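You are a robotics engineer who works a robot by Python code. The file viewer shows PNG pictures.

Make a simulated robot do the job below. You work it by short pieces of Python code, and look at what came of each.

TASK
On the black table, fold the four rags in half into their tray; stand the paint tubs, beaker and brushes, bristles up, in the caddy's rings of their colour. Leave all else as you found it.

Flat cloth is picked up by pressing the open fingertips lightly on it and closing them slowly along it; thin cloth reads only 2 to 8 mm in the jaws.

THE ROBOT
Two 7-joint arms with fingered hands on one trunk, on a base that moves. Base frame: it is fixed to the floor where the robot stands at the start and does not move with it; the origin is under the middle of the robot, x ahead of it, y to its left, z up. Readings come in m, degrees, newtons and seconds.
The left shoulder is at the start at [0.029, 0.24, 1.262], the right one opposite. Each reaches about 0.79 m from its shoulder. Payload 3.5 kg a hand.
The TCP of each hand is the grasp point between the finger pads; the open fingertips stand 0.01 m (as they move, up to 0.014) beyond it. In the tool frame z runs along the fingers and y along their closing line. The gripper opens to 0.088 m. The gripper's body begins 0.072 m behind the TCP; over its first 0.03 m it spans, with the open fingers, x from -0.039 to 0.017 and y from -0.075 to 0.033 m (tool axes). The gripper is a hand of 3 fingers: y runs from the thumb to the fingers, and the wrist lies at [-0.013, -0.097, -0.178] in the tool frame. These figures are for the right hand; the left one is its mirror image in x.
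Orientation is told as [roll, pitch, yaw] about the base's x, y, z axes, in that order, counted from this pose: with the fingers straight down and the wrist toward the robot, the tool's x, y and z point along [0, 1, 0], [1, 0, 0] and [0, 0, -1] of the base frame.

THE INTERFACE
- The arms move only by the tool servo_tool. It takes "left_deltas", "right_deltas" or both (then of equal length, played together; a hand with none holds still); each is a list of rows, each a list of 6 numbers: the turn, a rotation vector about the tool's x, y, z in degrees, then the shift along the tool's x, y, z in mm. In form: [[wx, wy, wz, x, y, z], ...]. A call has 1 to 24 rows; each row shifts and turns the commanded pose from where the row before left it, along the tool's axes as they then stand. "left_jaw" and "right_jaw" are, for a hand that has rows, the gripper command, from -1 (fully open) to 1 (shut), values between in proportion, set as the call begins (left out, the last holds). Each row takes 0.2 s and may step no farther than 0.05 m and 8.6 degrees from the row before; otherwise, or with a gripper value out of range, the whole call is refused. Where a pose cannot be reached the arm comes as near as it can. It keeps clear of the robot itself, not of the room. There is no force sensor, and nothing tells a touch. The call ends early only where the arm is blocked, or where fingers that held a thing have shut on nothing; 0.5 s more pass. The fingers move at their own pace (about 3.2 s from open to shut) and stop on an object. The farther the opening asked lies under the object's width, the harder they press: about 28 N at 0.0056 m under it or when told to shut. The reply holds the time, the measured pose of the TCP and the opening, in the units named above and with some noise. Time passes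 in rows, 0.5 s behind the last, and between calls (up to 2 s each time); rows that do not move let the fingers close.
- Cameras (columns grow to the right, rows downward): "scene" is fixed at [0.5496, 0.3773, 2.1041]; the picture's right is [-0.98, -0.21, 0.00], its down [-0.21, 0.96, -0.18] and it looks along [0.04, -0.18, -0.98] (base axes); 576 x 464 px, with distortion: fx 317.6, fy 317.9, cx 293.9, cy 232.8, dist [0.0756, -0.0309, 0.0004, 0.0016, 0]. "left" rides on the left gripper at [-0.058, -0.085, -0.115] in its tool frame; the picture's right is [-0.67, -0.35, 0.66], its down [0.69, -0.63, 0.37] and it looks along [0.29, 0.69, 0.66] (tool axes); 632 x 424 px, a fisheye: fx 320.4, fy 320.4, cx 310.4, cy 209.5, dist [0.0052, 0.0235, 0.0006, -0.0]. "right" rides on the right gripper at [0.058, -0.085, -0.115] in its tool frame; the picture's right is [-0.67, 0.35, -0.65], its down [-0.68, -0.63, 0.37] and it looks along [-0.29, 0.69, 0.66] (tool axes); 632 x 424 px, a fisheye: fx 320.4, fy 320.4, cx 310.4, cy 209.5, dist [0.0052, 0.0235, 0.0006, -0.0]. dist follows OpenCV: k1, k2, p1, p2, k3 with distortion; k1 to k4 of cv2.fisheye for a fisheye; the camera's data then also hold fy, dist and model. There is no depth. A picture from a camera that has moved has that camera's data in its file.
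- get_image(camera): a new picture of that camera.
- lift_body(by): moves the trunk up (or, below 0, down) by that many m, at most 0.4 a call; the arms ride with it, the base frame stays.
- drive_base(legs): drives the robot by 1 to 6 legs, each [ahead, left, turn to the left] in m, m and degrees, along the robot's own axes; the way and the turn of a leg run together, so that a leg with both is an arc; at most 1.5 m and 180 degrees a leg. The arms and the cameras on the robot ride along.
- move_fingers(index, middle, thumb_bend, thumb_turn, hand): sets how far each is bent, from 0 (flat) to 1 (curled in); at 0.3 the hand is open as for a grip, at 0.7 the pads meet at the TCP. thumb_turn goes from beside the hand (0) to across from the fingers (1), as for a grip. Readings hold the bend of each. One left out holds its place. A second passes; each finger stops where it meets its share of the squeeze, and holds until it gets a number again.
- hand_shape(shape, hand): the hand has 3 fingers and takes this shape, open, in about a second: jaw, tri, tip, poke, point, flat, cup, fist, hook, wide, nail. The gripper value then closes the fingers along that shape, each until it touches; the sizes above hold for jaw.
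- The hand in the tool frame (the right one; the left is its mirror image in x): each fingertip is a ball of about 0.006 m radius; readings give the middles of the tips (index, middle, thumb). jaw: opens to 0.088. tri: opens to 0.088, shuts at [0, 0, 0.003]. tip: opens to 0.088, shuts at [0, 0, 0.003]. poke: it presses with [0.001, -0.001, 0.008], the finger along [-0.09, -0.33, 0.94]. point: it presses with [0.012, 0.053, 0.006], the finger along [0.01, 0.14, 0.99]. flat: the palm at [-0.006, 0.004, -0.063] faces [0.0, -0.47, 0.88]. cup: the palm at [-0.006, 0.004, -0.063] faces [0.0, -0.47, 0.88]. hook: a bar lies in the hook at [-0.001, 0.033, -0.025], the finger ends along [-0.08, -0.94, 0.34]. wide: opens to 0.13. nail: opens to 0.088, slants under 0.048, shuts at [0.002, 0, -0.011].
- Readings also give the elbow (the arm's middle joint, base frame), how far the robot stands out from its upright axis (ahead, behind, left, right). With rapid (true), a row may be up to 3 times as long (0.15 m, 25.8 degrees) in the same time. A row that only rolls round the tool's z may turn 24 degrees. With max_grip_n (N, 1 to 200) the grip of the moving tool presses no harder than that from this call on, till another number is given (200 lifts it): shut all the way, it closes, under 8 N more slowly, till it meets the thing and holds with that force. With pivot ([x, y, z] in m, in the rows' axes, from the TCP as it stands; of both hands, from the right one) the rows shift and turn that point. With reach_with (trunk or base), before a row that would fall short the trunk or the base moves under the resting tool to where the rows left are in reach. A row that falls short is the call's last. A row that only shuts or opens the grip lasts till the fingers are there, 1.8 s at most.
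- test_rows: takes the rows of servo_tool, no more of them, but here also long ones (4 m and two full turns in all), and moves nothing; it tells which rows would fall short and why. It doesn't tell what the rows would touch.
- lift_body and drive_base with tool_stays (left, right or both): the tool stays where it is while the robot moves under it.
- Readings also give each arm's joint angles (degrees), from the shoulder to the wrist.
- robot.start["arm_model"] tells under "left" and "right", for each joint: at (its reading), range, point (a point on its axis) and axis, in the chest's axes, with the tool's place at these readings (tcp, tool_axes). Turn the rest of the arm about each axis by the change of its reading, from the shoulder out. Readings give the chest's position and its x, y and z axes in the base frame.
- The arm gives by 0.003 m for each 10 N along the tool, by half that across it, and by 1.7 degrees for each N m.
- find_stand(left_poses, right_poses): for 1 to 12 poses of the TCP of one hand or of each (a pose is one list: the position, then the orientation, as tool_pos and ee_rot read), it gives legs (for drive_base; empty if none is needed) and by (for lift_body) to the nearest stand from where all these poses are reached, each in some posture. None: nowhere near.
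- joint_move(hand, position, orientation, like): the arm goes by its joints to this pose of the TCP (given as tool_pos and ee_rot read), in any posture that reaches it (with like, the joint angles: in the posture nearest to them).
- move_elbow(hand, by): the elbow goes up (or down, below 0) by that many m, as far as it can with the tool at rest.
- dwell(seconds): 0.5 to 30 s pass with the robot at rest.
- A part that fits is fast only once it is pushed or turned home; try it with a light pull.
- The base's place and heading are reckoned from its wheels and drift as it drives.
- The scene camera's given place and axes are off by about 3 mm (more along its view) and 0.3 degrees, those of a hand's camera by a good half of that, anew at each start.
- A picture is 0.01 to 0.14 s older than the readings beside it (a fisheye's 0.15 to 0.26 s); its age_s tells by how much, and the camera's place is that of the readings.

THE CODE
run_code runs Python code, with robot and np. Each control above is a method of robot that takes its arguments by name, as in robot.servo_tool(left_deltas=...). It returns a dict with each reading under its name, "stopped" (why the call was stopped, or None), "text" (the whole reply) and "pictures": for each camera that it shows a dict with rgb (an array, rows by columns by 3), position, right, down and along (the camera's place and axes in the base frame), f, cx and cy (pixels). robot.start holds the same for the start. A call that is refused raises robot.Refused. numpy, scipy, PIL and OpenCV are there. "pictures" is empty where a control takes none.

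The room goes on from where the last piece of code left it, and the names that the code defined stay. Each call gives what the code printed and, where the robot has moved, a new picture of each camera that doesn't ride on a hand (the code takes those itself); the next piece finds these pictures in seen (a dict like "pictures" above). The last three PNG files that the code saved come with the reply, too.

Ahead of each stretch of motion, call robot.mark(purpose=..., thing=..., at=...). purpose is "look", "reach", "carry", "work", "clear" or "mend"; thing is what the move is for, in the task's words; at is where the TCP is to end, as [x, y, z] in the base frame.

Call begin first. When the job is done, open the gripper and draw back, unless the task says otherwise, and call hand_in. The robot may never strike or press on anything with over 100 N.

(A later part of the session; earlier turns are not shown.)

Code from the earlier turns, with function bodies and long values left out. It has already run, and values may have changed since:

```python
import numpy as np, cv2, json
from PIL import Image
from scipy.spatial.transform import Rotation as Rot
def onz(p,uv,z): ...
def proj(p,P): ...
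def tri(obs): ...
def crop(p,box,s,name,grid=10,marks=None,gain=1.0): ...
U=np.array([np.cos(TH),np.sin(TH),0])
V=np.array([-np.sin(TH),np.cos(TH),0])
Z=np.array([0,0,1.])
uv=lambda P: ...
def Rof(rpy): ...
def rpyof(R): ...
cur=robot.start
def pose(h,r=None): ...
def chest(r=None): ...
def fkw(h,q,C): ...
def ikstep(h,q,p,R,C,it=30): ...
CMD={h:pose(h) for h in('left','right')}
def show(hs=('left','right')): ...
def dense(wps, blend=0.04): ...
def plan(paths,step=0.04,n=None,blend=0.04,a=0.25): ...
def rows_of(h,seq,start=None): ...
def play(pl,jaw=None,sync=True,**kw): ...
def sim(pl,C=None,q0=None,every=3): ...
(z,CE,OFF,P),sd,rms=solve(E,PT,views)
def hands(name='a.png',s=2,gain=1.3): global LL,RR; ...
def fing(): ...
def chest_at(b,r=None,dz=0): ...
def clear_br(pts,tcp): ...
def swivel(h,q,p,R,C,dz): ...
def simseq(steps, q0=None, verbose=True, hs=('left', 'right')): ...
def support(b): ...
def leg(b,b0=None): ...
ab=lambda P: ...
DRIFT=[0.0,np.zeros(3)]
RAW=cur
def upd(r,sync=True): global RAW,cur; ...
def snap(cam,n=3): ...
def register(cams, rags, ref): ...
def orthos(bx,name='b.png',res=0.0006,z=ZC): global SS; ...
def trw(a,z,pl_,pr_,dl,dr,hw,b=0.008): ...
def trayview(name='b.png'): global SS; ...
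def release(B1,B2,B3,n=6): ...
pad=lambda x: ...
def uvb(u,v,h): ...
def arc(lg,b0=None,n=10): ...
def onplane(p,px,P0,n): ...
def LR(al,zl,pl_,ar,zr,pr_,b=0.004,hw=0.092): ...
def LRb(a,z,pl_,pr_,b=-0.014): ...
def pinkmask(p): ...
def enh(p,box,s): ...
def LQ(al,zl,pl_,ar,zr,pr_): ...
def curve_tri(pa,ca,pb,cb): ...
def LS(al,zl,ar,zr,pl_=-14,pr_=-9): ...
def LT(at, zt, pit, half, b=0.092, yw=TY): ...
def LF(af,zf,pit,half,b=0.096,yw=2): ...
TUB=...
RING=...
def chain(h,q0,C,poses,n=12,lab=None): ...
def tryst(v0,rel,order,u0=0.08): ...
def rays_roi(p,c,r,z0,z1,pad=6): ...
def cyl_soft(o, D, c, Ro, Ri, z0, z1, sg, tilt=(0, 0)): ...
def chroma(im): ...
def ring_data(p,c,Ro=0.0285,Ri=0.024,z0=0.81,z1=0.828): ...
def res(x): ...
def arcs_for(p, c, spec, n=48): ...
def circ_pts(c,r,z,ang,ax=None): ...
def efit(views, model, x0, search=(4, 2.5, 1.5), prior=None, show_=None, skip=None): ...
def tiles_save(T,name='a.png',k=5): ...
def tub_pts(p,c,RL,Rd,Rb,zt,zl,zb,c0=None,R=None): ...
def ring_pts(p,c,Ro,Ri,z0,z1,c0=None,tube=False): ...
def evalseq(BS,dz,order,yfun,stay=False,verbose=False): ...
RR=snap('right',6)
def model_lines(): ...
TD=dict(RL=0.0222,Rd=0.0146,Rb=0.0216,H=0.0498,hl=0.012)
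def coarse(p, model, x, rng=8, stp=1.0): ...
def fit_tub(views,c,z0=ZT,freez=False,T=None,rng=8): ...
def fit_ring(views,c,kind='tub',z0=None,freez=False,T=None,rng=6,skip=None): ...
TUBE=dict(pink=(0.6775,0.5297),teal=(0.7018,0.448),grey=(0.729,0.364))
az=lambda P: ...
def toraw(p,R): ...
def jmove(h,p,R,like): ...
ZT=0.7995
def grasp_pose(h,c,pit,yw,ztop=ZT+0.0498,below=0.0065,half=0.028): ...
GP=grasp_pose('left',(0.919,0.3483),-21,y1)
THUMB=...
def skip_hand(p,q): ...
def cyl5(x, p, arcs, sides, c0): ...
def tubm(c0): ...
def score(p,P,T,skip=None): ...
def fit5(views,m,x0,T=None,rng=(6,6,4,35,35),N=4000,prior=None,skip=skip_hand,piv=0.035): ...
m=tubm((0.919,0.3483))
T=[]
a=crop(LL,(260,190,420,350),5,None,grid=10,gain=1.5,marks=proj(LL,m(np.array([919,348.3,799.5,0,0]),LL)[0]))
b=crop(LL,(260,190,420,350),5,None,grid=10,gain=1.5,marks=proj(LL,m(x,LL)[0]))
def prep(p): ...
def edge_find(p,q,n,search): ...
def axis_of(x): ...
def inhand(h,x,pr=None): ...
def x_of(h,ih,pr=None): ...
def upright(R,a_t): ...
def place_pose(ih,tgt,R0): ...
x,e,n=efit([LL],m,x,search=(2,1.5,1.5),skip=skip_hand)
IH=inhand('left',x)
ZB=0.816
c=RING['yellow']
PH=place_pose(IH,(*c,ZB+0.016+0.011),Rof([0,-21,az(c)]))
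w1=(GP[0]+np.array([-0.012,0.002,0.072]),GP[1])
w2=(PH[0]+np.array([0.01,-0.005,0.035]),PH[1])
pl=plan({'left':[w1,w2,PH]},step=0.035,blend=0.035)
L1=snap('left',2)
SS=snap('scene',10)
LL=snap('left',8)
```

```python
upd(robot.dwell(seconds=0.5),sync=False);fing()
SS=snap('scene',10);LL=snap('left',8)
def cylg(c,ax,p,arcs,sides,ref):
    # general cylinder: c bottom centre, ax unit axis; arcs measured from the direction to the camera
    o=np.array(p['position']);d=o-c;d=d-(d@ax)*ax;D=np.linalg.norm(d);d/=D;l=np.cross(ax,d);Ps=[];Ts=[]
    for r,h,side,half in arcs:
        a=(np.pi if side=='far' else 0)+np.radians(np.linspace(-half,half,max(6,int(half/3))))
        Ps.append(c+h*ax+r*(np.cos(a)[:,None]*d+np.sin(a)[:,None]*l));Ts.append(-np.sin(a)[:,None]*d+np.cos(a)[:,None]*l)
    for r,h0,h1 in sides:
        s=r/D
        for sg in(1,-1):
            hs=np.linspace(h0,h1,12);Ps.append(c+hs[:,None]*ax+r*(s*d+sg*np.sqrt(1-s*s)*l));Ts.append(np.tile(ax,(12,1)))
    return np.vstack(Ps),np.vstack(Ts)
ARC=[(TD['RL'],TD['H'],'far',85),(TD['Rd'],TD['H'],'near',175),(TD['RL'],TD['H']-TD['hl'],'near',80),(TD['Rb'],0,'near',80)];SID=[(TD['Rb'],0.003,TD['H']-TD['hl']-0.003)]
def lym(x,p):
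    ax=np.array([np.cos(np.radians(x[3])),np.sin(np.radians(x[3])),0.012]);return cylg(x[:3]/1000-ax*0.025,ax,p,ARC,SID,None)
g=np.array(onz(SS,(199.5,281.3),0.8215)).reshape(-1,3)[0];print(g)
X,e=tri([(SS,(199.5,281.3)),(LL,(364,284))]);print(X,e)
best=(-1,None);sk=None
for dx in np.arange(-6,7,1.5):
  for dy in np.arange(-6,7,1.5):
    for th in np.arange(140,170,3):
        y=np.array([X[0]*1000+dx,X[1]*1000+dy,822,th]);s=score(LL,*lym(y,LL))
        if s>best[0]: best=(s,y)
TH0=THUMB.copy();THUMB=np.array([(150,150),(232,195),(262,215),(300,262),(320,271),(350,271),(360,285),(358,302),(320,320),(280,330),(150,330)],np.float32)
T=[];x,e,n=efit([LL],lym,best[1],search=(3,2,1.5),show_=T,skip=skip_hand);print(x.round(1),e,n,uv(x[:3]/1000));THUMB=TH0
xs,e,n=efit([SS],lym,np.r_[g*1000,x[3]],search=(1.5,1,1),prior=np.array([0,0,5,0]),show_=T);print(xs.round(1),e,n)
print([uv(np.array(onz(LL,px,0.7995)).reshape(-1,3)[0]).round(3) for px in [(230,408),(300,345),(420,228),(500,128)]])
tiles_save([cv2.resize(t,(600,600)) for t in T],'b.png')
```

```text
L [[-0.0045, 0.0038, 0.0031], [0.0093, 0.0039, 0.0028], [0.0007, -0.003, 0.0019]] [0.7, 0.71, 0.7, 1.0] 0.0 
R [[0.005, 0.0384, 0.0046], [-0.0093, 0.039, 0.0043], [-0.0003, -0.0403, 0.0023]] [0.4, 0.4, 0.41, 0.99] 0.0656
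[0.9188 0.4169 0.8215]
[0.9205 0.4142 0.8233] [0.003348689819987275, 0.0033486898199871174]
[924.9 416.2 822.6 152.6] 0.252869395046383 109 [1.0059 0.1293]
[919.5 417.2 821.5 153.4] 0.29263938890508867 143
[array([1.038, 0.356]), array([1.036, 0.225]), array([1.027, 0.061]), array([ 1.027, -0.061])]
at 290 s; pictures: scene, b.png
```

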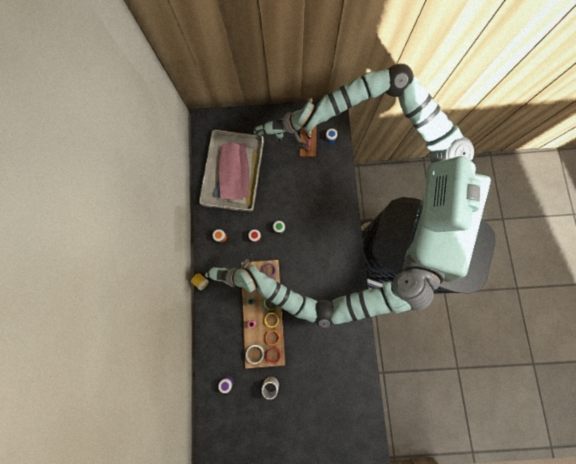

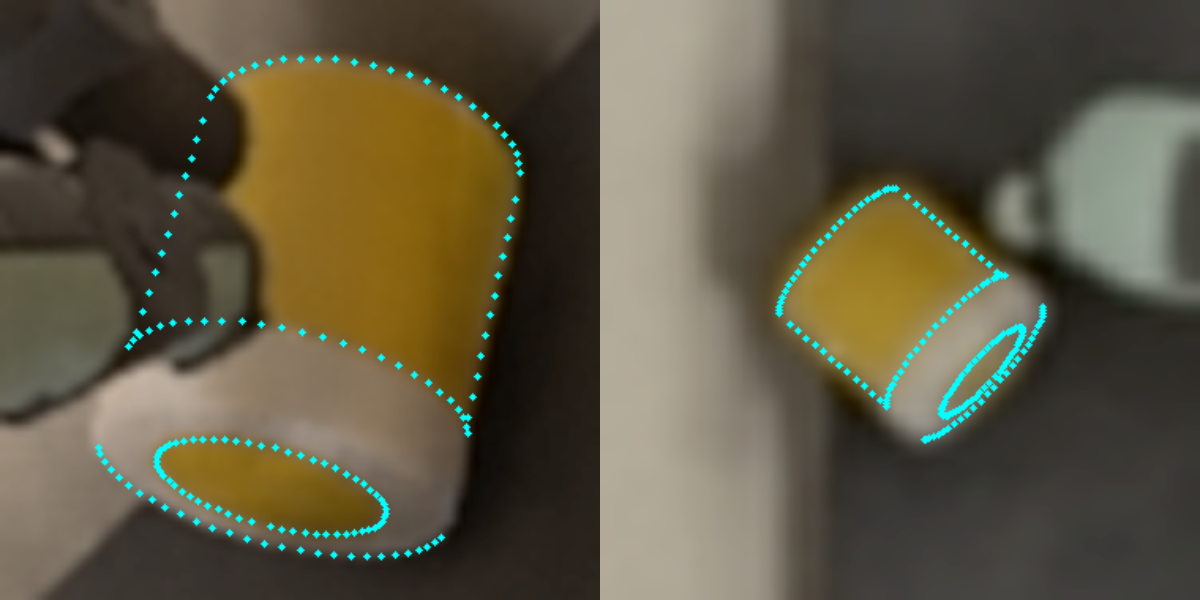

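```python
YC=np.array([0.924,0.4162,0.8218]);YA=152.8
def lying_pose(alpha,h=0.033,beta=0):
    a=np.array([np.cos(np.radians(YA)),np.sin(np.radians(YA)),0]);R=Rot.from_rotvec(a*np.radians(beta)).as_matrix()@Rof([-alpha,0,YA-90])
    return YC+a*(h-0.025)-R@np.array([0.001,0,0.003]),R
def uvp(u,v,z=0): return u*U+v*V+z*Z
def ik_elbow(h,q,p,R,C,ez):
    prev=tuple(fkw(h,q,C)[:2]);F=dense([prev,(np.array(p,float),R)])[0];z0=fkw(h,q,C)[2][3][2]
    for t in np.linspace(0,1,13)[1:]:
        P,Rm=F(t);q,e=ikstep(h,q,P,Rm,C);q=swivel(h,q,P,Rm,C,z0+(ez-z0)*t-fkw(h,q,C)[2][3][2])
    q,e=ikstep(h,q,p,R,C);return q,e
for u0,v0,rel in [(0.074,0.10,-39),(0.075,0.09,-35)]:
    BW=uvb(u0,v0,16.9+rel);print(np.round(BW,3),leg(BW),[round(support(b),3) for b in arc(leg(BW))][::3])
    q=simseq([('drive',BW,dict(CMD))]);C=chest_at(np.array(BW));sh_=fkw('left',q['left'],C)[2][1];print(uv(sh_));az_=lambda P: float(np.degrees(np.arctan2(P[1]-sh_[1],P[0]-sh_[0])))
    G0=lying_pose(48);S_=uvp(0.89,0.07,ZT+0.034)
    ps=[(G0[0]-0.06*G0[1][:,2]+0.02*Z,G0[1]),G0,(G0[0]+np.array([-0.04,0,0.06]),G0[1]),(S_+0.05*Z,Rof([42,0,-35])),(S_,Rof([42,0,-35])),(S_,Rof([0,0,-35])),(S_+0.07*Z,Rof([0,0,-30]))]
    lab=['pre','grasp','lift','turned','set','level','up']
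    for nm in ['yellow','orange','red','green','purple']:
        if nm!='yellow': y=az_(TUB[nm]);ps+=[((*TUB[nm],0.91),Rof([0,-3,y])),((*TUB[nm],0.835),Rof([0,-3,y])),((*TUB[nm],0.9),Rof([0,-3,y]))];lab+=['',nm,'']
        y=az_(RING[nm]);ps+=[((*RING[nm],0.9),Rof([0,-3,y])),((*RING[nm],0.852),Rof([0,-3,y])),((*RING[nm],0.91),Rof([0,-3,y]))];lab+=['','  ring %.0f'%y,'']
    chain('left',q['left'],C,ps,lab=lab)
```

```text
[  0.042   0.117 -22.1  ] [-0.0281, 0.0409, -14.84] [np.float64(0.306), np.float64(0.307), np.float64(0.309), np.float64(0.31)]
drive l elb [0.449 0.468 0.952] wr [0.702 0.367 1.041] q [ 43.  59.  -1.  81.  46. -74.  57.] brush 0.527 err 0.000 minz 0.952 minv 0.292
drive r elb [ 0.34  -0.226  1.146] wr [ 0.624 -0.18   1.142] q [114.  26. -94.  40. 113. -39.  22.] brush 0.096 err 0.000 minz 1.146 minv -0.396
[0.3021 0.2283]
pre err 0.0000 [ 40.  45.  20.  74.  28. -72. 106.] sw 0.503 elb [0.436 0.431 0.897] minz 0.897
grasp err 0.0002 [ 47.  43.  13.  55.  18. -55. 106.] sw 0.548 elb [0.46  0.401 0.908] minz 0.897
lift err 0.0001 [ 41.  43.  19.  76.  26. -74. 108.] sw 0.498 elb [0.438 0.42  0.892] minz 0.892
turned err 0.0000 [ 49.  64. -23.  86.  50. -79.  20.] sw 0.467 elb [0.464 0.464 0.978] minz 0.897
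set err 0.0000 [ 46.  61. -25.  84.  43. -72.  21.] sw 0.476 elb [0.457 0.46  0.957] minz 0.957
level err 0.0000 [ 54.  60. -14.  57.  93. -76.  -0.] sw 0.544 elb [0.478 0.443 0.98 ] minz 0.960
up err 0.0000 [ 59.  65. -15.  62.  94. -83.  13.] sw 0.534 elb [0.483 0.451 1.012] minz 0.983
  ring 26 err 0.0000 [-25.  75.  34. 119.  70. -87.  93.] sw 0.348 elb [0.264 0.608 1.026] minz 1.026
orange err 0.2479 [-66. 147.  44.  41. 141. -27.  27.] sw 0.570 elb [0.472 0.408 1.161] minz 1.161
  ring 34 err 0.0000 [-42.  78.  43. 115.  69. -78.  95.] sw 0.364 elb [0.236 0.616 1.068] minz 1.068
red err 0.0222 [-66. 147.  55.  85.  76. -36.  85.] sw 0.472 elb [0.472 0.405 1.165] minz 1.165
  ring 42 err 0.0000 [-54.  78.  49. 109.  69. -70.  94.] sw 0.388 elb [0.217 0.617 1.094] minz 1.094
green err 0.0001 [-65. 147.  59. 105.  63. -45. 101.] sw 0.404 elb [0.471 0.404 1.17 ] minz 1.170
  ring 18 err 0.0001 [-54. 101.  45. 118.  65. -63. 104.] sw 0.350 elb [0.324 0.583 1.144] minz 1.139
purple err 0.2049 [-66. 126.  27.  37. 164. -28.  14.] sw 0.575 elb [0.415 0.509 1.158] minz 1.158
  ring 1 err 0.1148 [-30. 147.  -9. 117. 164.  23.  -4.] sw 0.357 elb [0.422 0.421 1.251] minz 1.251
[  0.046   0.108 -18.1  ] [-0.0208, 0.0336, -10.84] [np.float64(0.306), np.float64(0.307), np.float64(0.309), np.float64(0.31)]
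drive l elb [0.446 0.461 0.951] wr [0.702 0.367 1.041] q [ 48.  55.  -5.  78.  45. -74.  55.] brush 0.527 err 0.000 minz 0.951 minv 0.291
drive r elb [ 0.348 -0.255  1.169] wr [ 0.624 -0.18   1.142] q [ 117.   35. -101.   54.  107.  -35.   34.] brush 0.096 err 0.000 minz 1.169 minv -0.398
[0.2948 0.2326]
pre err 0.0000 [ 45.  42.  16.  71.  27. -71. 105.] sw 0.511 elb [0.435 0.427 0.901] minz 0.901
grasp err 0.0002 [ 52.  40.   9.  50.  17. -53. 104.] sw 0.556 elb [0.459 0.396 0.917] minz 0.902
lift err 0.0001 [ 45.  40.  16.  73.  25. -73. 107.] sw 0.506 elb [0.436 0.416 0.897] minz 0.897
turned err 0.0000 [ 54.  59. -26.  84.  49. -78.  18.] sw 0.476 elb [0.46  0.457 0.975] minz 0.901
set err 0.0000 [ 51.  57. -28.  81.  42. -72.  19.] sw 0.484 elb [0.453 0.454 0.955] minz 0.955
level err 0.0000 [ 60.  55. -17.  52.  91. -77.  -3.] sw 0.552 elb [0.476 0.432 0.982] minz 0.958
up err 0.0000 [ 64.  60. -18.  58.  92. -84.  11.] sw 0.542 elb [0.481 0.442 1.012] minz 0.985
  ring 26 err 0.0000 [-19.  81.  26. 117.  70. -83.  93.] sw 0.355 elb [0.264 0.609 1.039] minz 1.039
orange err 0.2823 [-66. 147.  48.  42. 135. -28.  30.] sw 0.569 elb [0.455 0.427 1.163] minz 1.163
  ring 34 err 0.0001 [-49.  89.  43. 113.  68. -68.  98.] sw 0.374 elb [0.245 0.612 1.113] minz 1.112
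red err 0.0684 [-66. 147.  58.  83.  78. -36.  82.] sw 0.479 elb [0.455 0.424 1.166] minz 1.166
  ring 41 err 0.0001 [-63.  88.  52. 107.  69. -61.  97.] sw 0.397 elb [0.228 0.611 1.134] minz 1.134
green err 0.0363 [-66. 147.  63. 102.  65. -46.  98.] sw 0.413 elb [0.455 0.422 1.168] minz 1.168
  ring 17 err 0.0002 [-66. 109.  56. 116.  64. -59. 105.] sw 0.362 elb [0.325 0.573 1.16 ] minz 1.159
purple err 0.2225 [-66. 130.  30.  33. 164. -30.  14.] sw 0.579 elb [0.406 0.508 1.16 ] minz 1.160
  ring 1 err 0.1227 [-32. 147.  -5. 115. 164.  22.  -4.] sw 0.366 elb [0.408 0.436 1.247] minz 1.247
at 290 s; pictures: none, as the robot has not moved
```

```python
import inspect
print(DRIFT, CE)
hands()
S=snap('scene');crop(S,(80,60,500,400),2.5,'b.png',gain=1.2,grid=0)
```

```text
[np.float64(0.7432948993354493), array([0.0085, 0.0004, 0.    ])] {'scene': array([ 0.7058,  0.3658,  0.1559, -0.0652,  0.212 ,  0.1253]), 'left': array([-0.4666,  1.8656,  3.4438, -0.0208,  0.1751, -0.0533]), 'right': array([-0.3141, -1.3365, -4.8404, -0.4582,  0.2045, -0.2486])}
at 290 s; pictures: a.png, b.png
```

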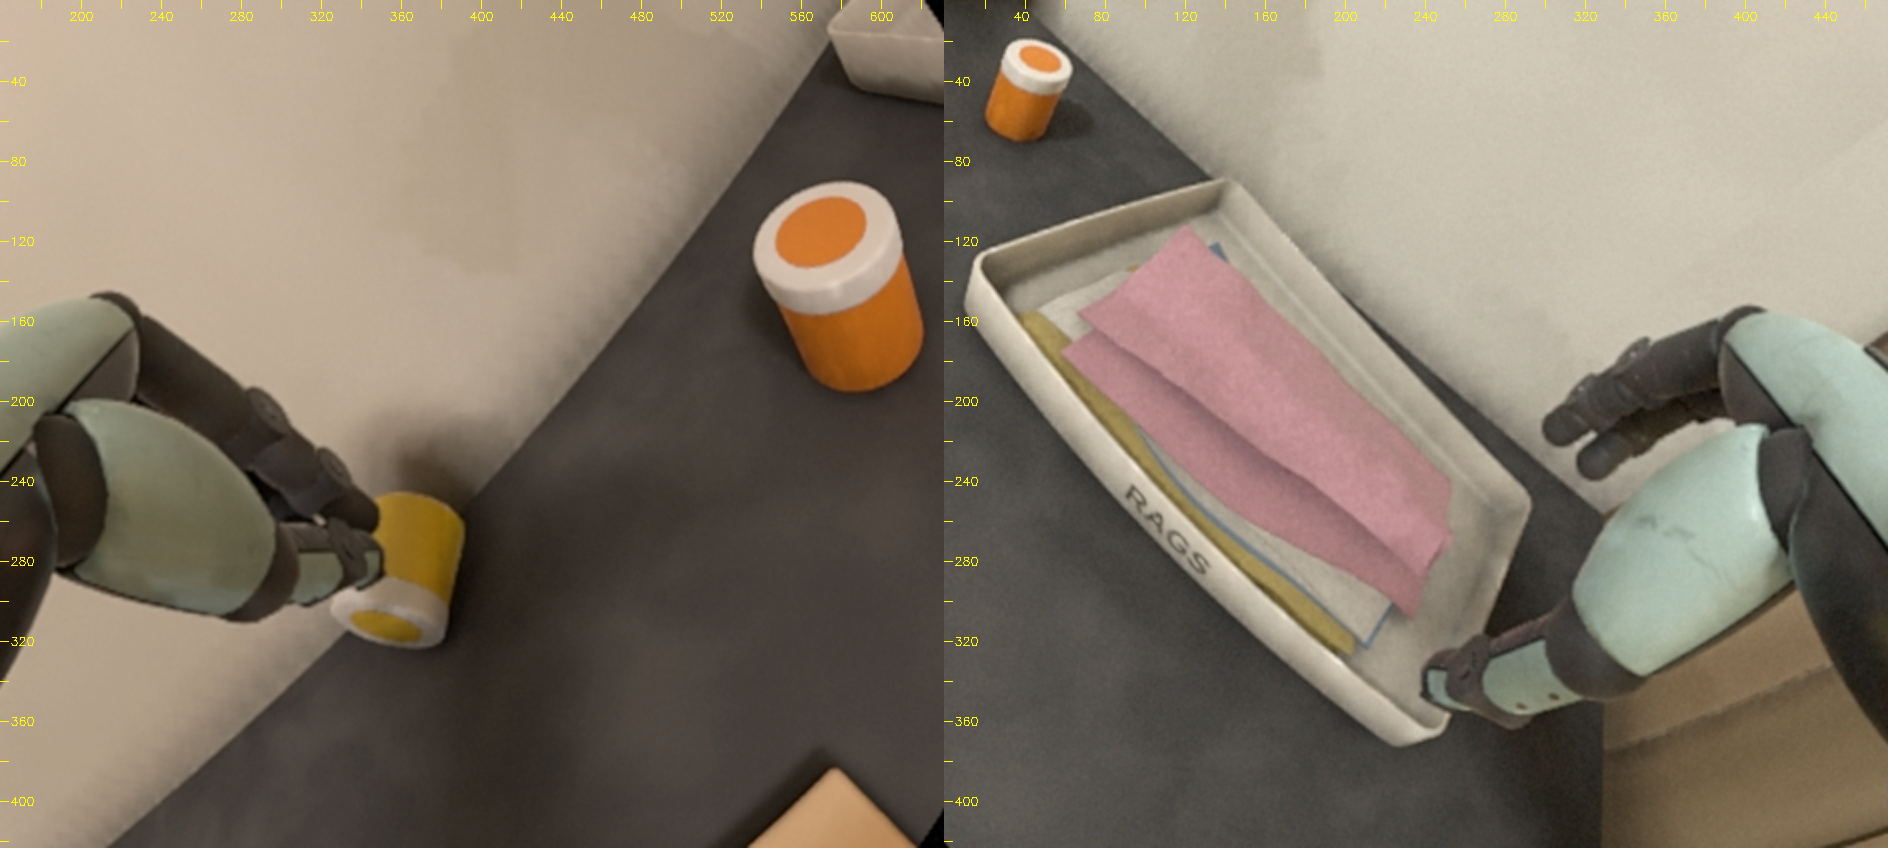

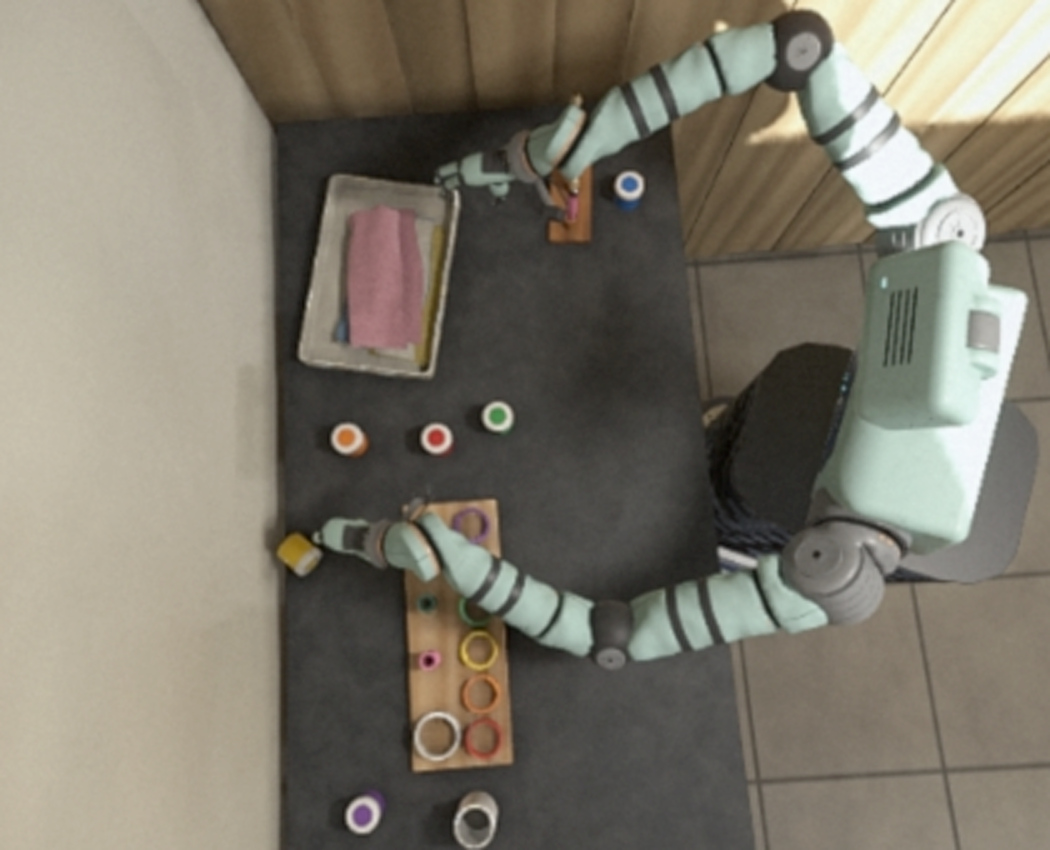

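```python
print(robot.start['arm_model']['left'])
for BWx in [uvb(0.075,0.09,16.9-35),uvb(0.074,0.10,16.9-39)]:
    print('stand',np.round(BWx,3),'support',round(support(BWx),3),'leg',leg(BWx),[round(support(b),3) for b in arc(leg(BWx))])
    C=chest_at(BWx);q=np.array(cur['left_joint angles']);qr=np.array(cur['right_joint angles'])
    for b in arc(leg(BWx)):
        q,e=ikstep('left',q,*pose('left'),chest_at(b));qr,er=ikstep('right',qr,*pose('right'),chest_at(b))
    ptsr=fkw('right',qr,C)[2]
    print(' L',q.round(0),e,' R',qr.round(0),round(er,4),'elb',ptsr[3].round(3),uv(ptsr[3]),'clear',round(clear_br(ptsr,pose('right')[0]),3))
    sh=fkw('left',q,C)[2][1];print(' sh',sh.round(3))
    P,R=lying_pose(48)
    PS=uvp(0.89,0.07,ZT+0.033)
    yr=np.r_[RING['yellow'],ZB+0.033]
    q1=chain('left',q,C,[(P-R[:,2]*0.06,R),(P,R),(P+np.array([-0.03,-0.01,0.05]),R),(PS+Z*0.05,Rof([42,0,-35])),(PS,Rof([42,0,-35]))],lab=['pre','grip','lift','up','stand'])
    for yw in (-30,-15,0,15):
        for ez in (0.92,1.0,1.1):
            qq,e=ik_elbow('left',q1,yr,Rof([42,0,yw]),C,ez);pts=fkw('left',qq,C)[2]
            print('  ring direct',yw,ez,round(e,4),qq.round(0),'elb',pts[3].round(3),'wr',pts[5].round(3))
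```

```text
{'at': [22.68, -7.56, 4.2, 129.91, 48.0, -144.98, 53.74], 'range': [[-66.0, 170.0], [-23.0, 147.0], [-147.0, 147.0], [2.0, 144.0], [-164.0, 164.0], [-164.0, 164.0], [-172.0, 172.0]], 'point': [[0.0389, 0.1747, 0.0009], [0.0466, 0.2416, 0.0023], [0.0783, 0.2278, -0.0811], [0.1792, 0.1942, -0.2654], [0.249, 0.1961, -0.1997], [0.3442, 0.2091, -0.0306], [0.3789, 0.2091, -0.0732]], 'axis': [[0.0002, -0.9557, -0.2942], [0.9223, -0.1135, 0.3693], [-0.351, 0.1536, 0.9237], [-0.0937, -0.9873, 0.1286], [-0.4895, -0.0668, -0.8695], [-0.857, -0.5126, -0.0534], [-0.6325, 0.001, 0.7745]], 'slides': [False, False, False, False, False, False, False], 'tcp': [0.4479, 0.1962, -0.2045], 'tool_axes': [[-0.0004, 1.0, -0.0016], [0.9992, 0.0004, 0.039], [0.039, -0.0016, -0.9992]]}
stand [  0.046   0.108 -18.1  ] support 0.31 leg [-0.0208, 0.0336, -10.84] [np.float64(0.306), np.float64(0.306), np.float64(0.307), np.float64(0.307), np.float64(0.308), np.float64(0.308), np.float64(0.309), np.float64(0.309), np.float64(0.31), np.float64(0.31)]
 L [ 49.  55.  -5.  78.  45. -74.  55.] 6.752443342194284e-07  R [ 117.   35. -101.   54.  106.  -35.   34.] 0.0 elb [ 0.348 -0.255  1.169] [ 0.2588 -0.3453] clear 0.096
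 sh [0.214 0.308 1.071]
pre err 0.0000 [ 44.  41.  16.  70.  25. -68. 105.] sw 0.515 elb [0.43  0.425 0.895] minz 0.895
grip err 0.0002 [ 52.  40.  10.  50.  17. -53. 104.] sw 0.556 elb [0.459 0.395 0.916] minz 0.896
lift err 0.0001 [ 47.  39.  14.  69.  22. -70. 107.] sw 0.516 elb [0.442 0.406 0.898] minz 0.898
up err 0.0000 [ 54.  59. -26.  84.  49. -78.  18.] sw 0.476 elb [0.459 0.457 0.974] minz 0.902
stand err 0.0000 [ 51.  56. -28.  81.  42. -72.  19.] sw 0.484 elb [0.452 0.453 0.953] minz 0.953
  ring direct -30 0.92 0.0001 [-11.  56.  27. 125.  50. -79.  12.] elb [0.225 0.577 0.92 ] wr [0.475 0.455 0.99 ]
  ring direct -30 1.0 0.0 [-21.  72.  25. 125.  47. -68.  26.] elb [0.232 0.608 0.999] wr [0.475 0.455 0.99 ]
  ring direct -30 1.1 0.0 [-39.  90.  29. 124.  38. -57.  46.] elb [0.259 0.611 1.097] wr [0.475 0.455 0.99 ]
  ring direct -15 0.92 0.0001 [ -4.  59.  20. 125.  47. -97.  35.] elb [0.258 0.572 0.92 ] wr [0.492 0.42  0.99 ]
  ring direct -15 1.0 0.0 [-11.  75.  15. 125.  48. -89.  49.] elb [0.269 0.601 1.001] wr [0.492 0.42  0.99 ]
  ring direct -15 1.1 0.0 [-23.  96.  14. 124.  47. -78.  66.] elb [0.296 0.6   1.1  ] wr [0.492 0.42  0.99 ]
  ring direct 0 0.92 0.0001 [   5.   60.   11.  122.   51. -117.   57.] elb [0.295 0.561 0.92 ] wr [0.517 0.391 0.99 ]
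  ring direct 0 1.0 0.0 [   2.   78.    3.  122.   57. -110.   70.] elb [0.308 0.589 1.   ] wr [0.517 0.391 0.99 ]
  ring direct 0 1.1 0.0002 [  8.  99. -15. 123.  60. -96.  84.] elb [0.334 0.584 1.1  ] wr [0.517 0.392 0.99 ]
  ring direct 15 0.92 0.0001 [  15.   61.    4.  117.   61. -139.   79.] elb [0.331 0.545 0.92 ] wr [0.548 0.37  0.99 ]
  ring direct 15 1.0 0.0001 [  16.   78.   -9.  117.   70. -130.   91.] elb [0.345 0.573 1.   ] wr [0.548 0.37  0.99 ]
  ring direct 15 1.1 0.0 [  40.   97.  -46.  118.   74. -113.  100.] elb [0.369 0.566 1.099] wr [0.548 0.37  0.99 ]
stand [  0.042   0.117 -22.1  ] support 0.31 leg [-0.0281, 0.0409, -14.84] [np.float64(0.306), np.float64(0.306), np.float64(0.307), np.float64(0.307), np.float64(0.308), np.float64(0.308), np.float64(0.309), np.float64(0.309), np.float64(0.309), np.float64(0.31)]
 L [ 43.  59.  -1.  81.  46. -75.  57.] 1.478892638158495e-06  R [114.  26. -94.  40. 113. -39.  22.] 0.0001 elb [ 0.34  -0.226  1.146] [ 0.26   -0.3147] clear 0.096
 sh [0.223 0.306 1.07 ]
pre err 0.0000 [ 39.  44.  20.  73.  26. -69. 106.] sw 0.507 elb [0.432 0.43  0.89 ] minz 0.890
grip err 0.0001 [ 47.  42.  14.  55.  18. -55. 105.] sw 0.548 elb [0.46  0.4   0.908] minz 0.891
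lift err 0.0001 [ 43.  41.  18.  72.  23. -72. 108.] sw 0.508 elb [0.445 0.41  0.893] minz 0.893
up err 0.0000 [ 49.  63. -22.  86.  50. -79.  20.] sw 0.467 elb [0.464 0.464 0.977] minz 0.897
stand err 0.0000 [ 46.  61. -24.  84.  43. -72.  21.] sw 0.476 elb [0.457 0.46  0.956] minz 0.956
  ring direct -30 0.92 0.0001 [-16.  53.  33. 127.  50. -79.  11.] elb [0.224 0.576 0.92 ] wr [0.475 0.455 0.99 ]
  ring direct -30 1.0 0.0 [-28.  68.  31. 126.  46. -68.  26.] elb [0.232 0.607 0.999] wr [0.475 0.455 0.99 ]
  ring direct -30 1.1 0.0 [-48.  86.  36. 125.  37. -57.  47.] elb [0.26  0.611 1.099] wr [0.475 0.455 0.99 ]
  ring direct -15 0.92 0.0 [-10.  57.  25. 127.  47. -97.  35.] elb [0.258 0.572 0.92 ] wr [0.492 0.42  0.99 ]
  ring direct -15 1.0 0.0 [-19.  72.  23. 126.  48. -89.  49.] elb [0.269 0.601 0.998] wr [0.492 0.42  0.99 ]
  ring direct -15 1.1 0.0 [-37.  91.  27. 125.  46. -78.  66.] elb [0.297 0.601 1.098] wr [0.492 0.42  0.99 ]
  ring direct 0 0.92 0.0 [  -1.   60.   17.  124.   51. -117.   57.] elb [0.296 0.563 0.922] wr [0.517 0.391 0.99 ]
  ring direct 0 1.0 0.0 [  -8.   76.   12.  124.   57. -110.   70.] elb [0.309 0.59  1.   ] wr [0.517 0.391 0.99 ]
  ring direct 0 1.1 0.0001 [-16.  97.   7. 123.  60. -97.  84.] elb [0.336 0.586 1.1  ] wr [0.517 0.391 0.99 ]
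  ring direct 15 0.92 0.0001 [   8.   60.   10.  119.   62. -140.   80.] elb [0.333 0.547 0.92 ] wr [0.548 0.37  0.99 ]
  ring direct 15 1.0 0.0001 [   5.   78.    1.  118.   71. -130.   92.] elb [0.346 0.574 1.   ] wr [0.548 0.37  0.99 ]
  ring direct 15 1.1 0.0 [  17.   99.  -24.  119.   75. -112.  101.] elb [0.372 0.567 1.102] wr [0.548 0.37  0.99 ]
at 290 s; pictures: none, as the robot has not moved
```

```python
BW=uvb(0.074,0.10,16.9-39)
P,R=lying_pose(48)
robot.mark(purpose='mend',thing='yellow paint tub',at=[float(x) for x in toraw(P,R)[0]])
L_before=LL;R_before=RR;pl0=pose('left');pr0=pose('right')
r=robot.drive_base(legs=[leg(BW)],tool_stays='both');upd(r);print(r['text'][-300:]);show()
hands()
```

```text
6]
right_elbow: [0.326, -0.226, 1.143]
trunk travel left (down, up): [-0.159, 0.296]
robot x, y, heading: [0.0395, 0.1148, -22.2]
stands out: [0.82, 0.25, 0.57, 0.3]
chest position: [0.0767, 0.103, 1.0771]
chest axes: [[0.9002, -0.3682, -0.2325], [0.3782, 0.9257, -0.0016], [0.2159, -0.0865, 0.9726]]
left [0.8537, 0.3798, 0.9082] [0.1, -20.4, 7.74] gap 0.0 elb [0.441, 0.469, 0.952] q [42.7, 58.6, -0.6, 80.7, 45.9, -74.8, 56.2]
right [0.7674, -0.1434, 1.0007] [-0.2, -16.8, 8.24] gap 0.0656 elb [0.337, -0.221, 1.143] q [113.5, 25.0, -91.1, 38.7, 111.6, -40.9, 21.6]
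t 292.8 base [0.0465, 0.1157, np.float64(-21.46)] chest [0.0839, 0.1044, 1.0771] pitch 13.4 [-0.159, 0.296] [0.82, 0.25, 0.57, 0.3]
at 293 s; pictures: scene, a.png
```

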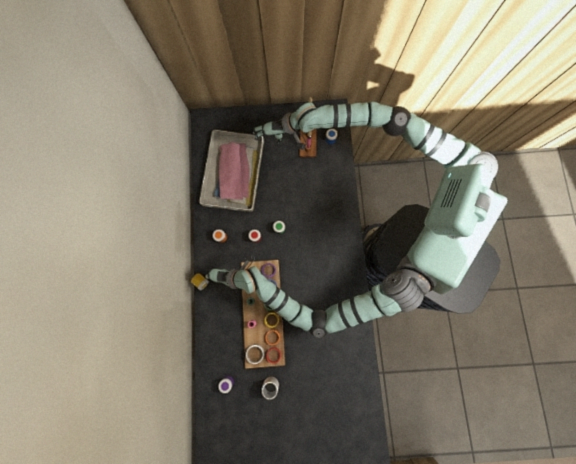

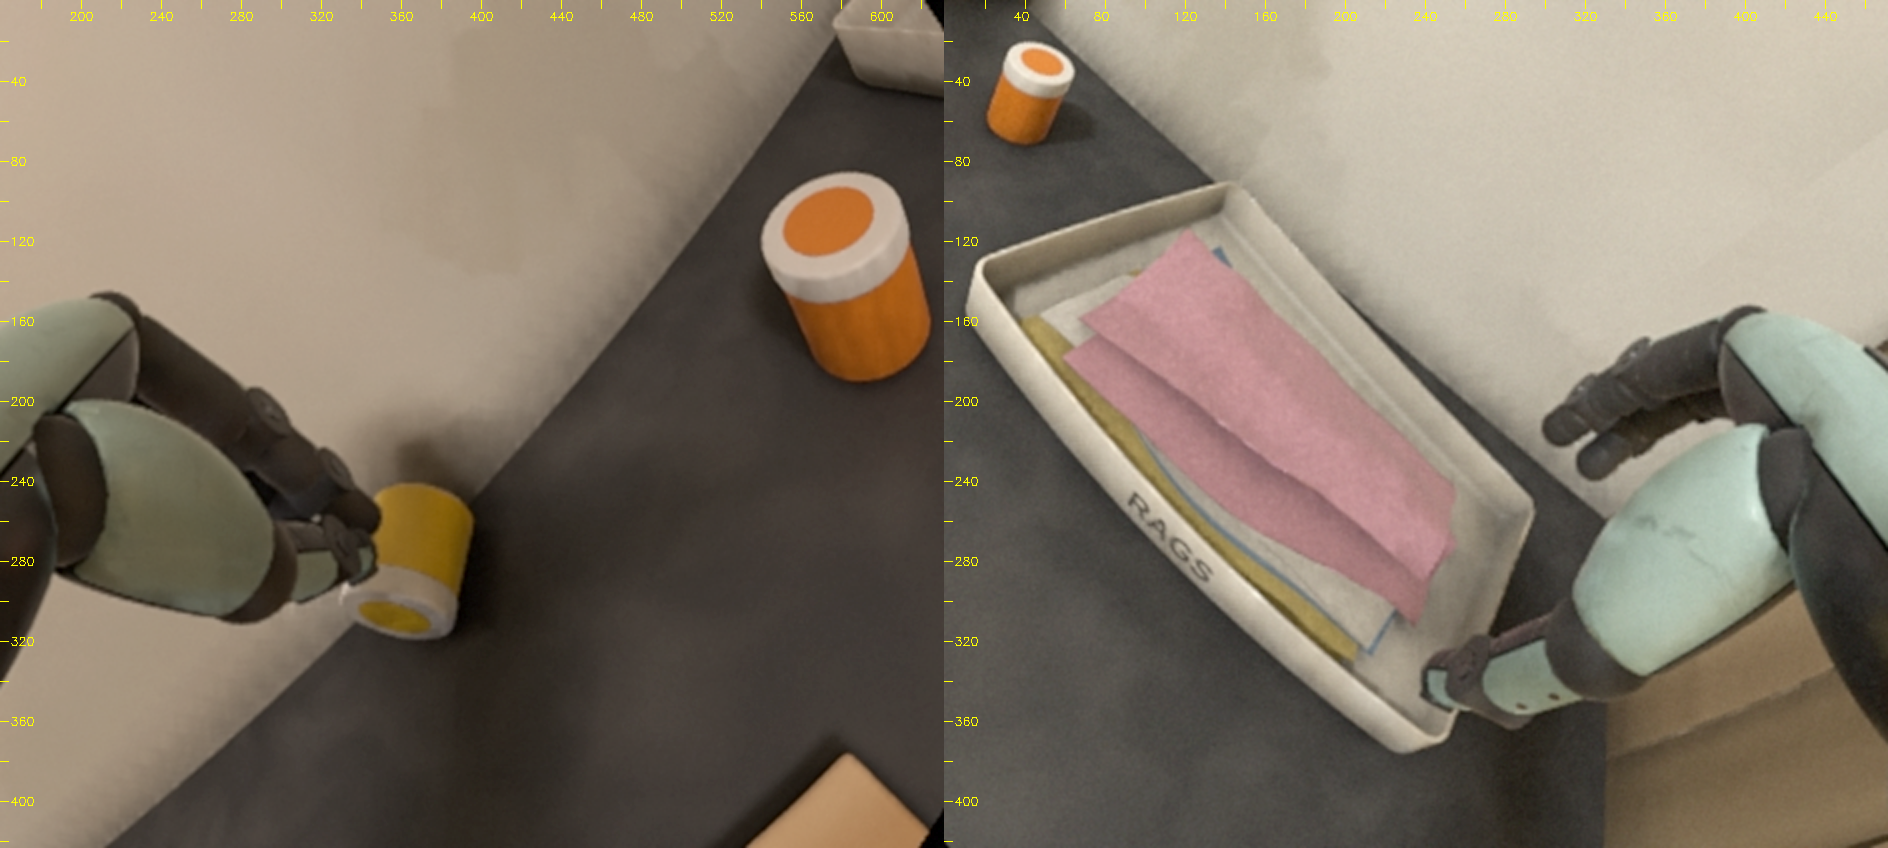

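```python
T=[]
for nm,p in (('Lb',L_before),('La',LL),('Rb',R_before),('Ra',RR)):
    print(nm,'orange',fit_tub([p],TUB['orange'],z0=ZT,T=T))
for nm,p in (('Lb',L_before),('La',LL)):
    x0=np.r_[YC*1000,YA]
    x,e,n=efit([p],lym,x0,search=(5,3,2,1.5),prior=np.array([0,0,30,0]),skip=skip_hand,show_=T);print(nm,'yellow',x.round(1),e,n)
tiles_save(T,'b.png')
```

```text
Lb orange (array([0.8945, 0.2238, 0.7995]), 0.47, 106)
La orange (array([0.8942, 0.2246, 0.7995]), 0.43, 106)
Rb orange (array([0.8961, 0.2258, 0.7995]), 0.12, 107)
Ra orange (array([0.8959, 0.2269, 0.7995]), 0.1, 107)
Lb yellow [925.4 416.2 821.8 152.1] 0.27805613188998146 58
La yellow [925.2 417.1 821.8 152. ] 0.2583931000692916 66
at 293 s; pictures: b.png
```

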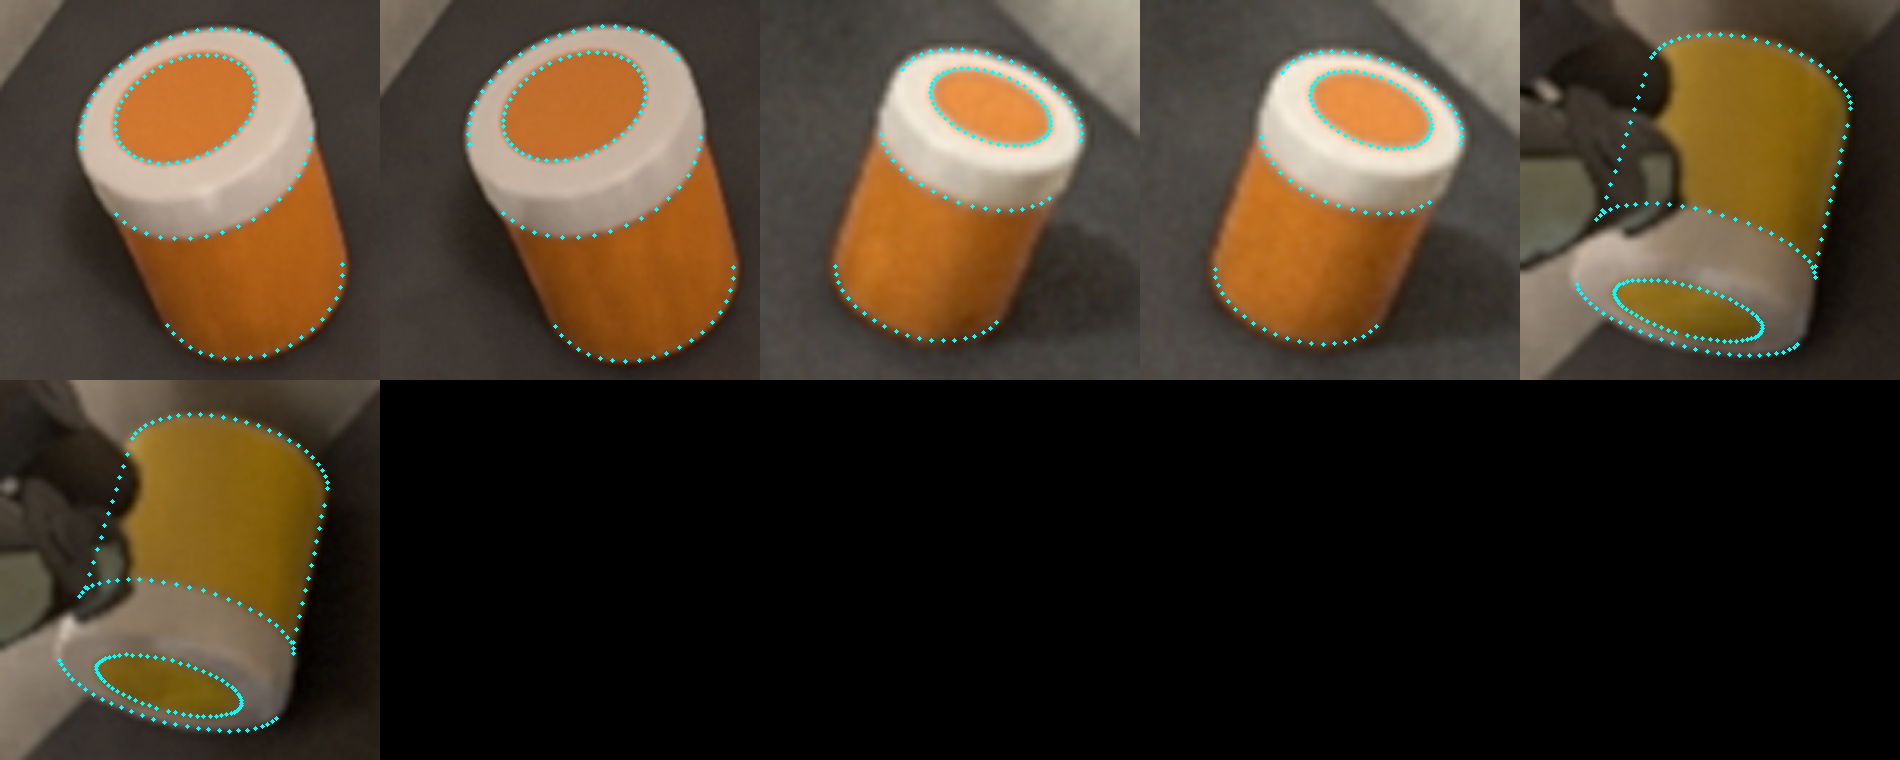

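```python
YC=np.array([0.925,0.417,0.8218]);YA=152.2
for k in TUB: TUB[k]=np.array(TUB[k][:2])+np.array([-0.0002,0.001])
for D in (RING,TUBE):
    for k in D: D[k]=np.array(D[k][:2])+np.array([-0.0002,0.001])
sh=fkw('left',np.array(cur['left_joint angles']),chest())[2][1];print(sh)
P,R=lying_pose(48);pre=P-R[:,2]*0.055
p0,R0=CMD['left']
mid=((p0+pre)/2+np.array([-0.005,0,0.008]),Rot.from_matrix(R0).as_matrix()@Rot.from_rotvec(Rot.from_matrix(R0.T@R).as_rotvec()*0.6).as_matrix())
pl=plan({'left':[mid,(pre,R)]})
print(len(pl['left']))
o=sim(pl,every=2)
print([p.round(3) for p in (P,pre)],[ (o['left'][i][1][5]).round(3) for i in (0,-1)])
print(robot.test_rows(left_deltas=rows_of('left',pl['left']))['text'][:400])
```

```text
[0.2207 0.309  1.0703]
12
left 0 tcp [0.854 0.381 0.907] elb [0.446 0.469 0.947] v 0.319 q [ 42.  58.  -0.  81.  45. -75.  58.] err 0.0000
left 2 tcp [0.856 0.39  0.903] elb [0.441 0.466 0.936] v 0.318 q [ 41.  56.   3.  80.  42. -74.  67.] err 0.0000
left 4 tcp [0.859 0.4   0.898] elb [0.437 0.46  0.923] v 0.313 q [ 40.  53.   8.  80.  38. -74.  77.] err 0.0000
left 6 tcp [0.863 0.411 0.891] elb [0.434 0.451 0.91 ] v 0.306 q [ 39.  49.  12.  79.  34. -74.  87.] err 0.0000
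left 8 tcp [0.871 0.426 0.877] elb [0.433 0.44  0.899] v 0.295 q [ 39.  46.  16.  75.  30. -71.  96.] err 0.0000
left 10 tcp [0.879 0.438 0.864] elb [0.434 0.43  0.893] v 0.285 q [ 40.  44.  19.  71.  26. -68. 103.] err 0.0000
left 11 tcp [0.88  0.441 0.861] elb [0.434 0.428 0.892] v 0.283 q [ 40.  43.  19.  70.  26. -67. 105.] err 0.0001
[array([0.917, 0.421, 0.825]), array([0.88 , 0.441, 0.861])] [array([0.7  , 0.373, 1.04 ]), array([0.711, 0.42 , 0.971])]
every row is in reach
left fingertips at the last pose, as now bent (base frame): [[0.885, 0.429, 0.863], [0.876, 0.433, 0.853], [0.877, 0.425, 0.859]]
at 293 s; pictures: scene
```

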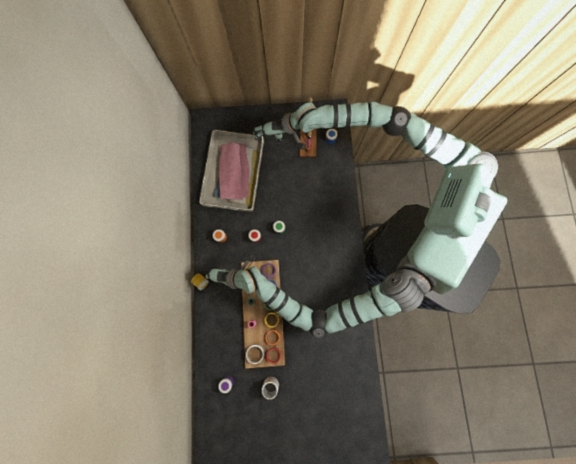

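```python
robot.mark(purpose='mend',thing='yellow paint tub',at=[float(x) for x in toraw(P,R)[0]])
play(pl,jaw=-0.26,max_grip_n=15);show(['left']);print(cur['left_fingertips'])
LL=snap('left');Ly1=LL
T=[]
x,e,n=efit([LL],lym,np.r_[YC*1000,YA],search=(6,3,2,1.5),prior=np.array([0,0,30,0]),skip=skip_hand,show_=T);print('yellow',x.round(1),e,n)
x2,e,n=efit([LL],lym,x,search=(3,2,1.5),prior=np.array([0,0,0.01,0]),skip=skip_hand,show_=T);print('yellow free z',x2.round(1),e,n)
tiles_save(T,'b.png');crop(LL,(0,0,632,424),2,'a.png',gain=1.4,grid=0)
```

```text
left meas-cmd mm [ 0.2123 -0.2214 -0.5527] deg [-0.1  0.   0. ]
left [0.8806, 0.4403, 0.8608] [-48.0, 0.1, 62.24] gap 0.057 elb [0.431, 0.424, 0.894] q [40.5, 42.7, 20.2, 70.4, 25.5, -67.4, 103.6]
t 295.7 base [0.0465, 0.1157, np.float64(-21.46)] chest [0.0841, 0.1042, 1.0771] pitch 13.5 [-0.159, 0.296] [0.82, 0.25, 0.67, 0.3]
[[-0.0051, 0.0327, 0.0049], [0.0084, 0.0342, 0.0032], [0.0001, -0.0349, 0.0032]]
yellow [929.4 416.5 821.8 152.5] 0.35955950230579736 119
yellow free z [928.5 416.3 823.  152.6] 0.3021449117838555 124
at 296 s; pictures: scene, b.png, a.png
```

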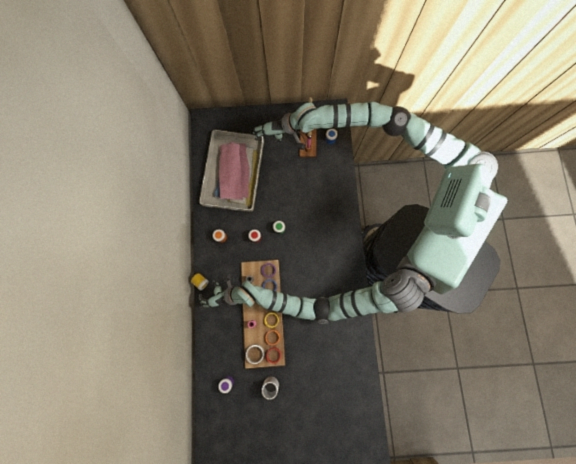

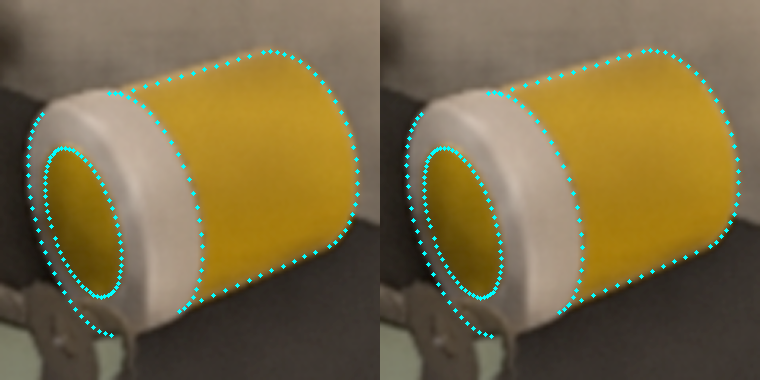

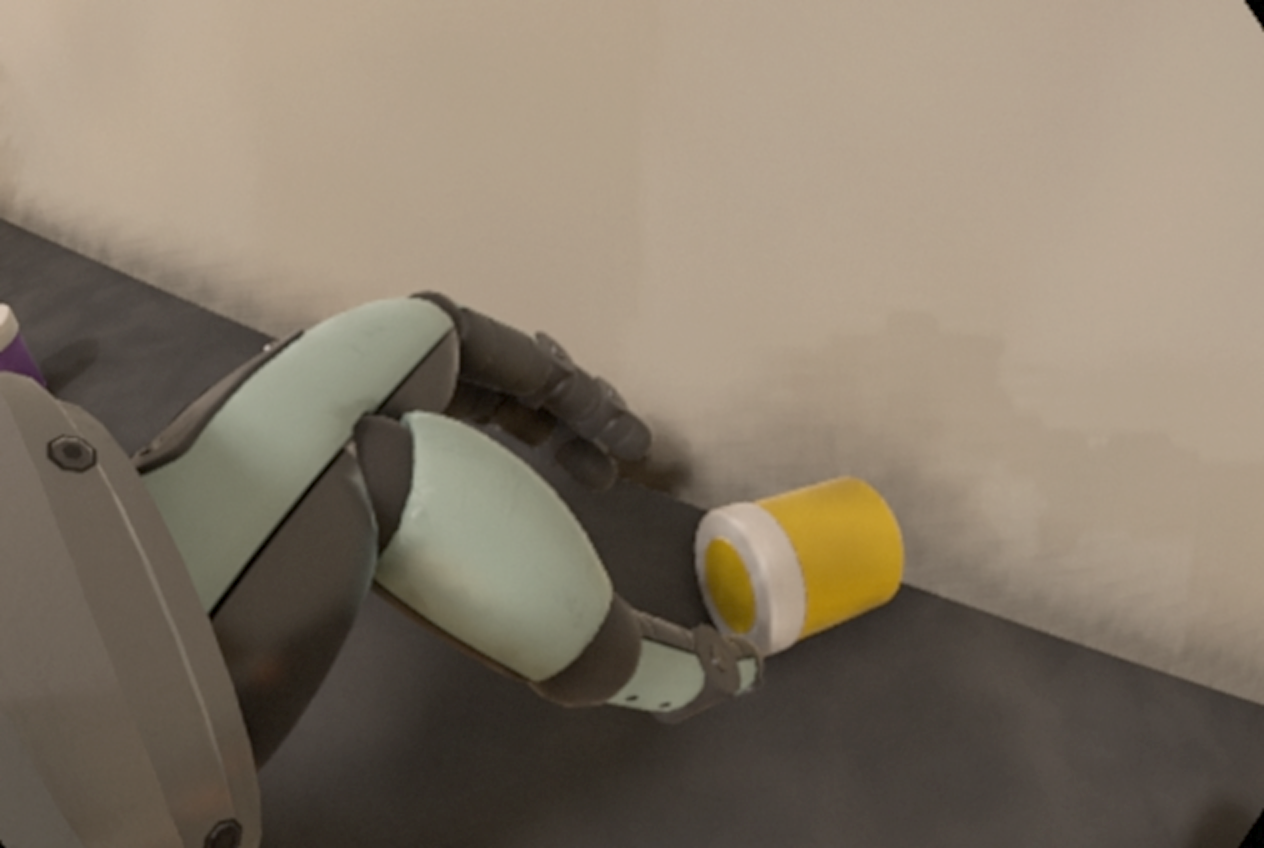

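```python
def tipmarks(p,h,r=None):
    r=r or cur;P_,R_=pose(h,r);out=[]
    for t in r[h+'_fingertips']:
        c=P_+R_@np.array(t);d=c-p['position'];d/=np.linalg.norm(d);a=np.cross(d,Z);a/=np.linalg.norm(a);b=np.cross(d,a)
        out.append(proj(p,np.array([c+0.006*(a*np.cos(s)+b*np.sin(s)) for s in np.linspace(0,2*np.pi,16,endpoint=False)])))
    return np.vstack(out)
crop(LL,(240,170,470,380),5,'a.png',gain=1.8,grid=0,marks=tipmarks(LL,'left'))
for px in [(10,113),(100,152),(340,250),(480,301),(620,348)]:
    w=onz(LL,np.array(px,float),ZT);print(px,w.round(4),np.round(uv(w),4))
```

```text
(10, 113) [0.7525 1.1231 0.7995] [1.0465 0.8558]
(100, 152) [0.8579 0.7639 0.7995] [1.0429 0.4815]
(340, 250) [0.9424 0.47   0.7995] [1.0383 0.1758]
(480, 301) [0.974  0.3619 0.7995] [1.0371 0.0631]
(620, 348) [1.0134 0.2275 0.7995] [ 1.0358 -0.077 ]
at 296 s; pictures: a.png
```

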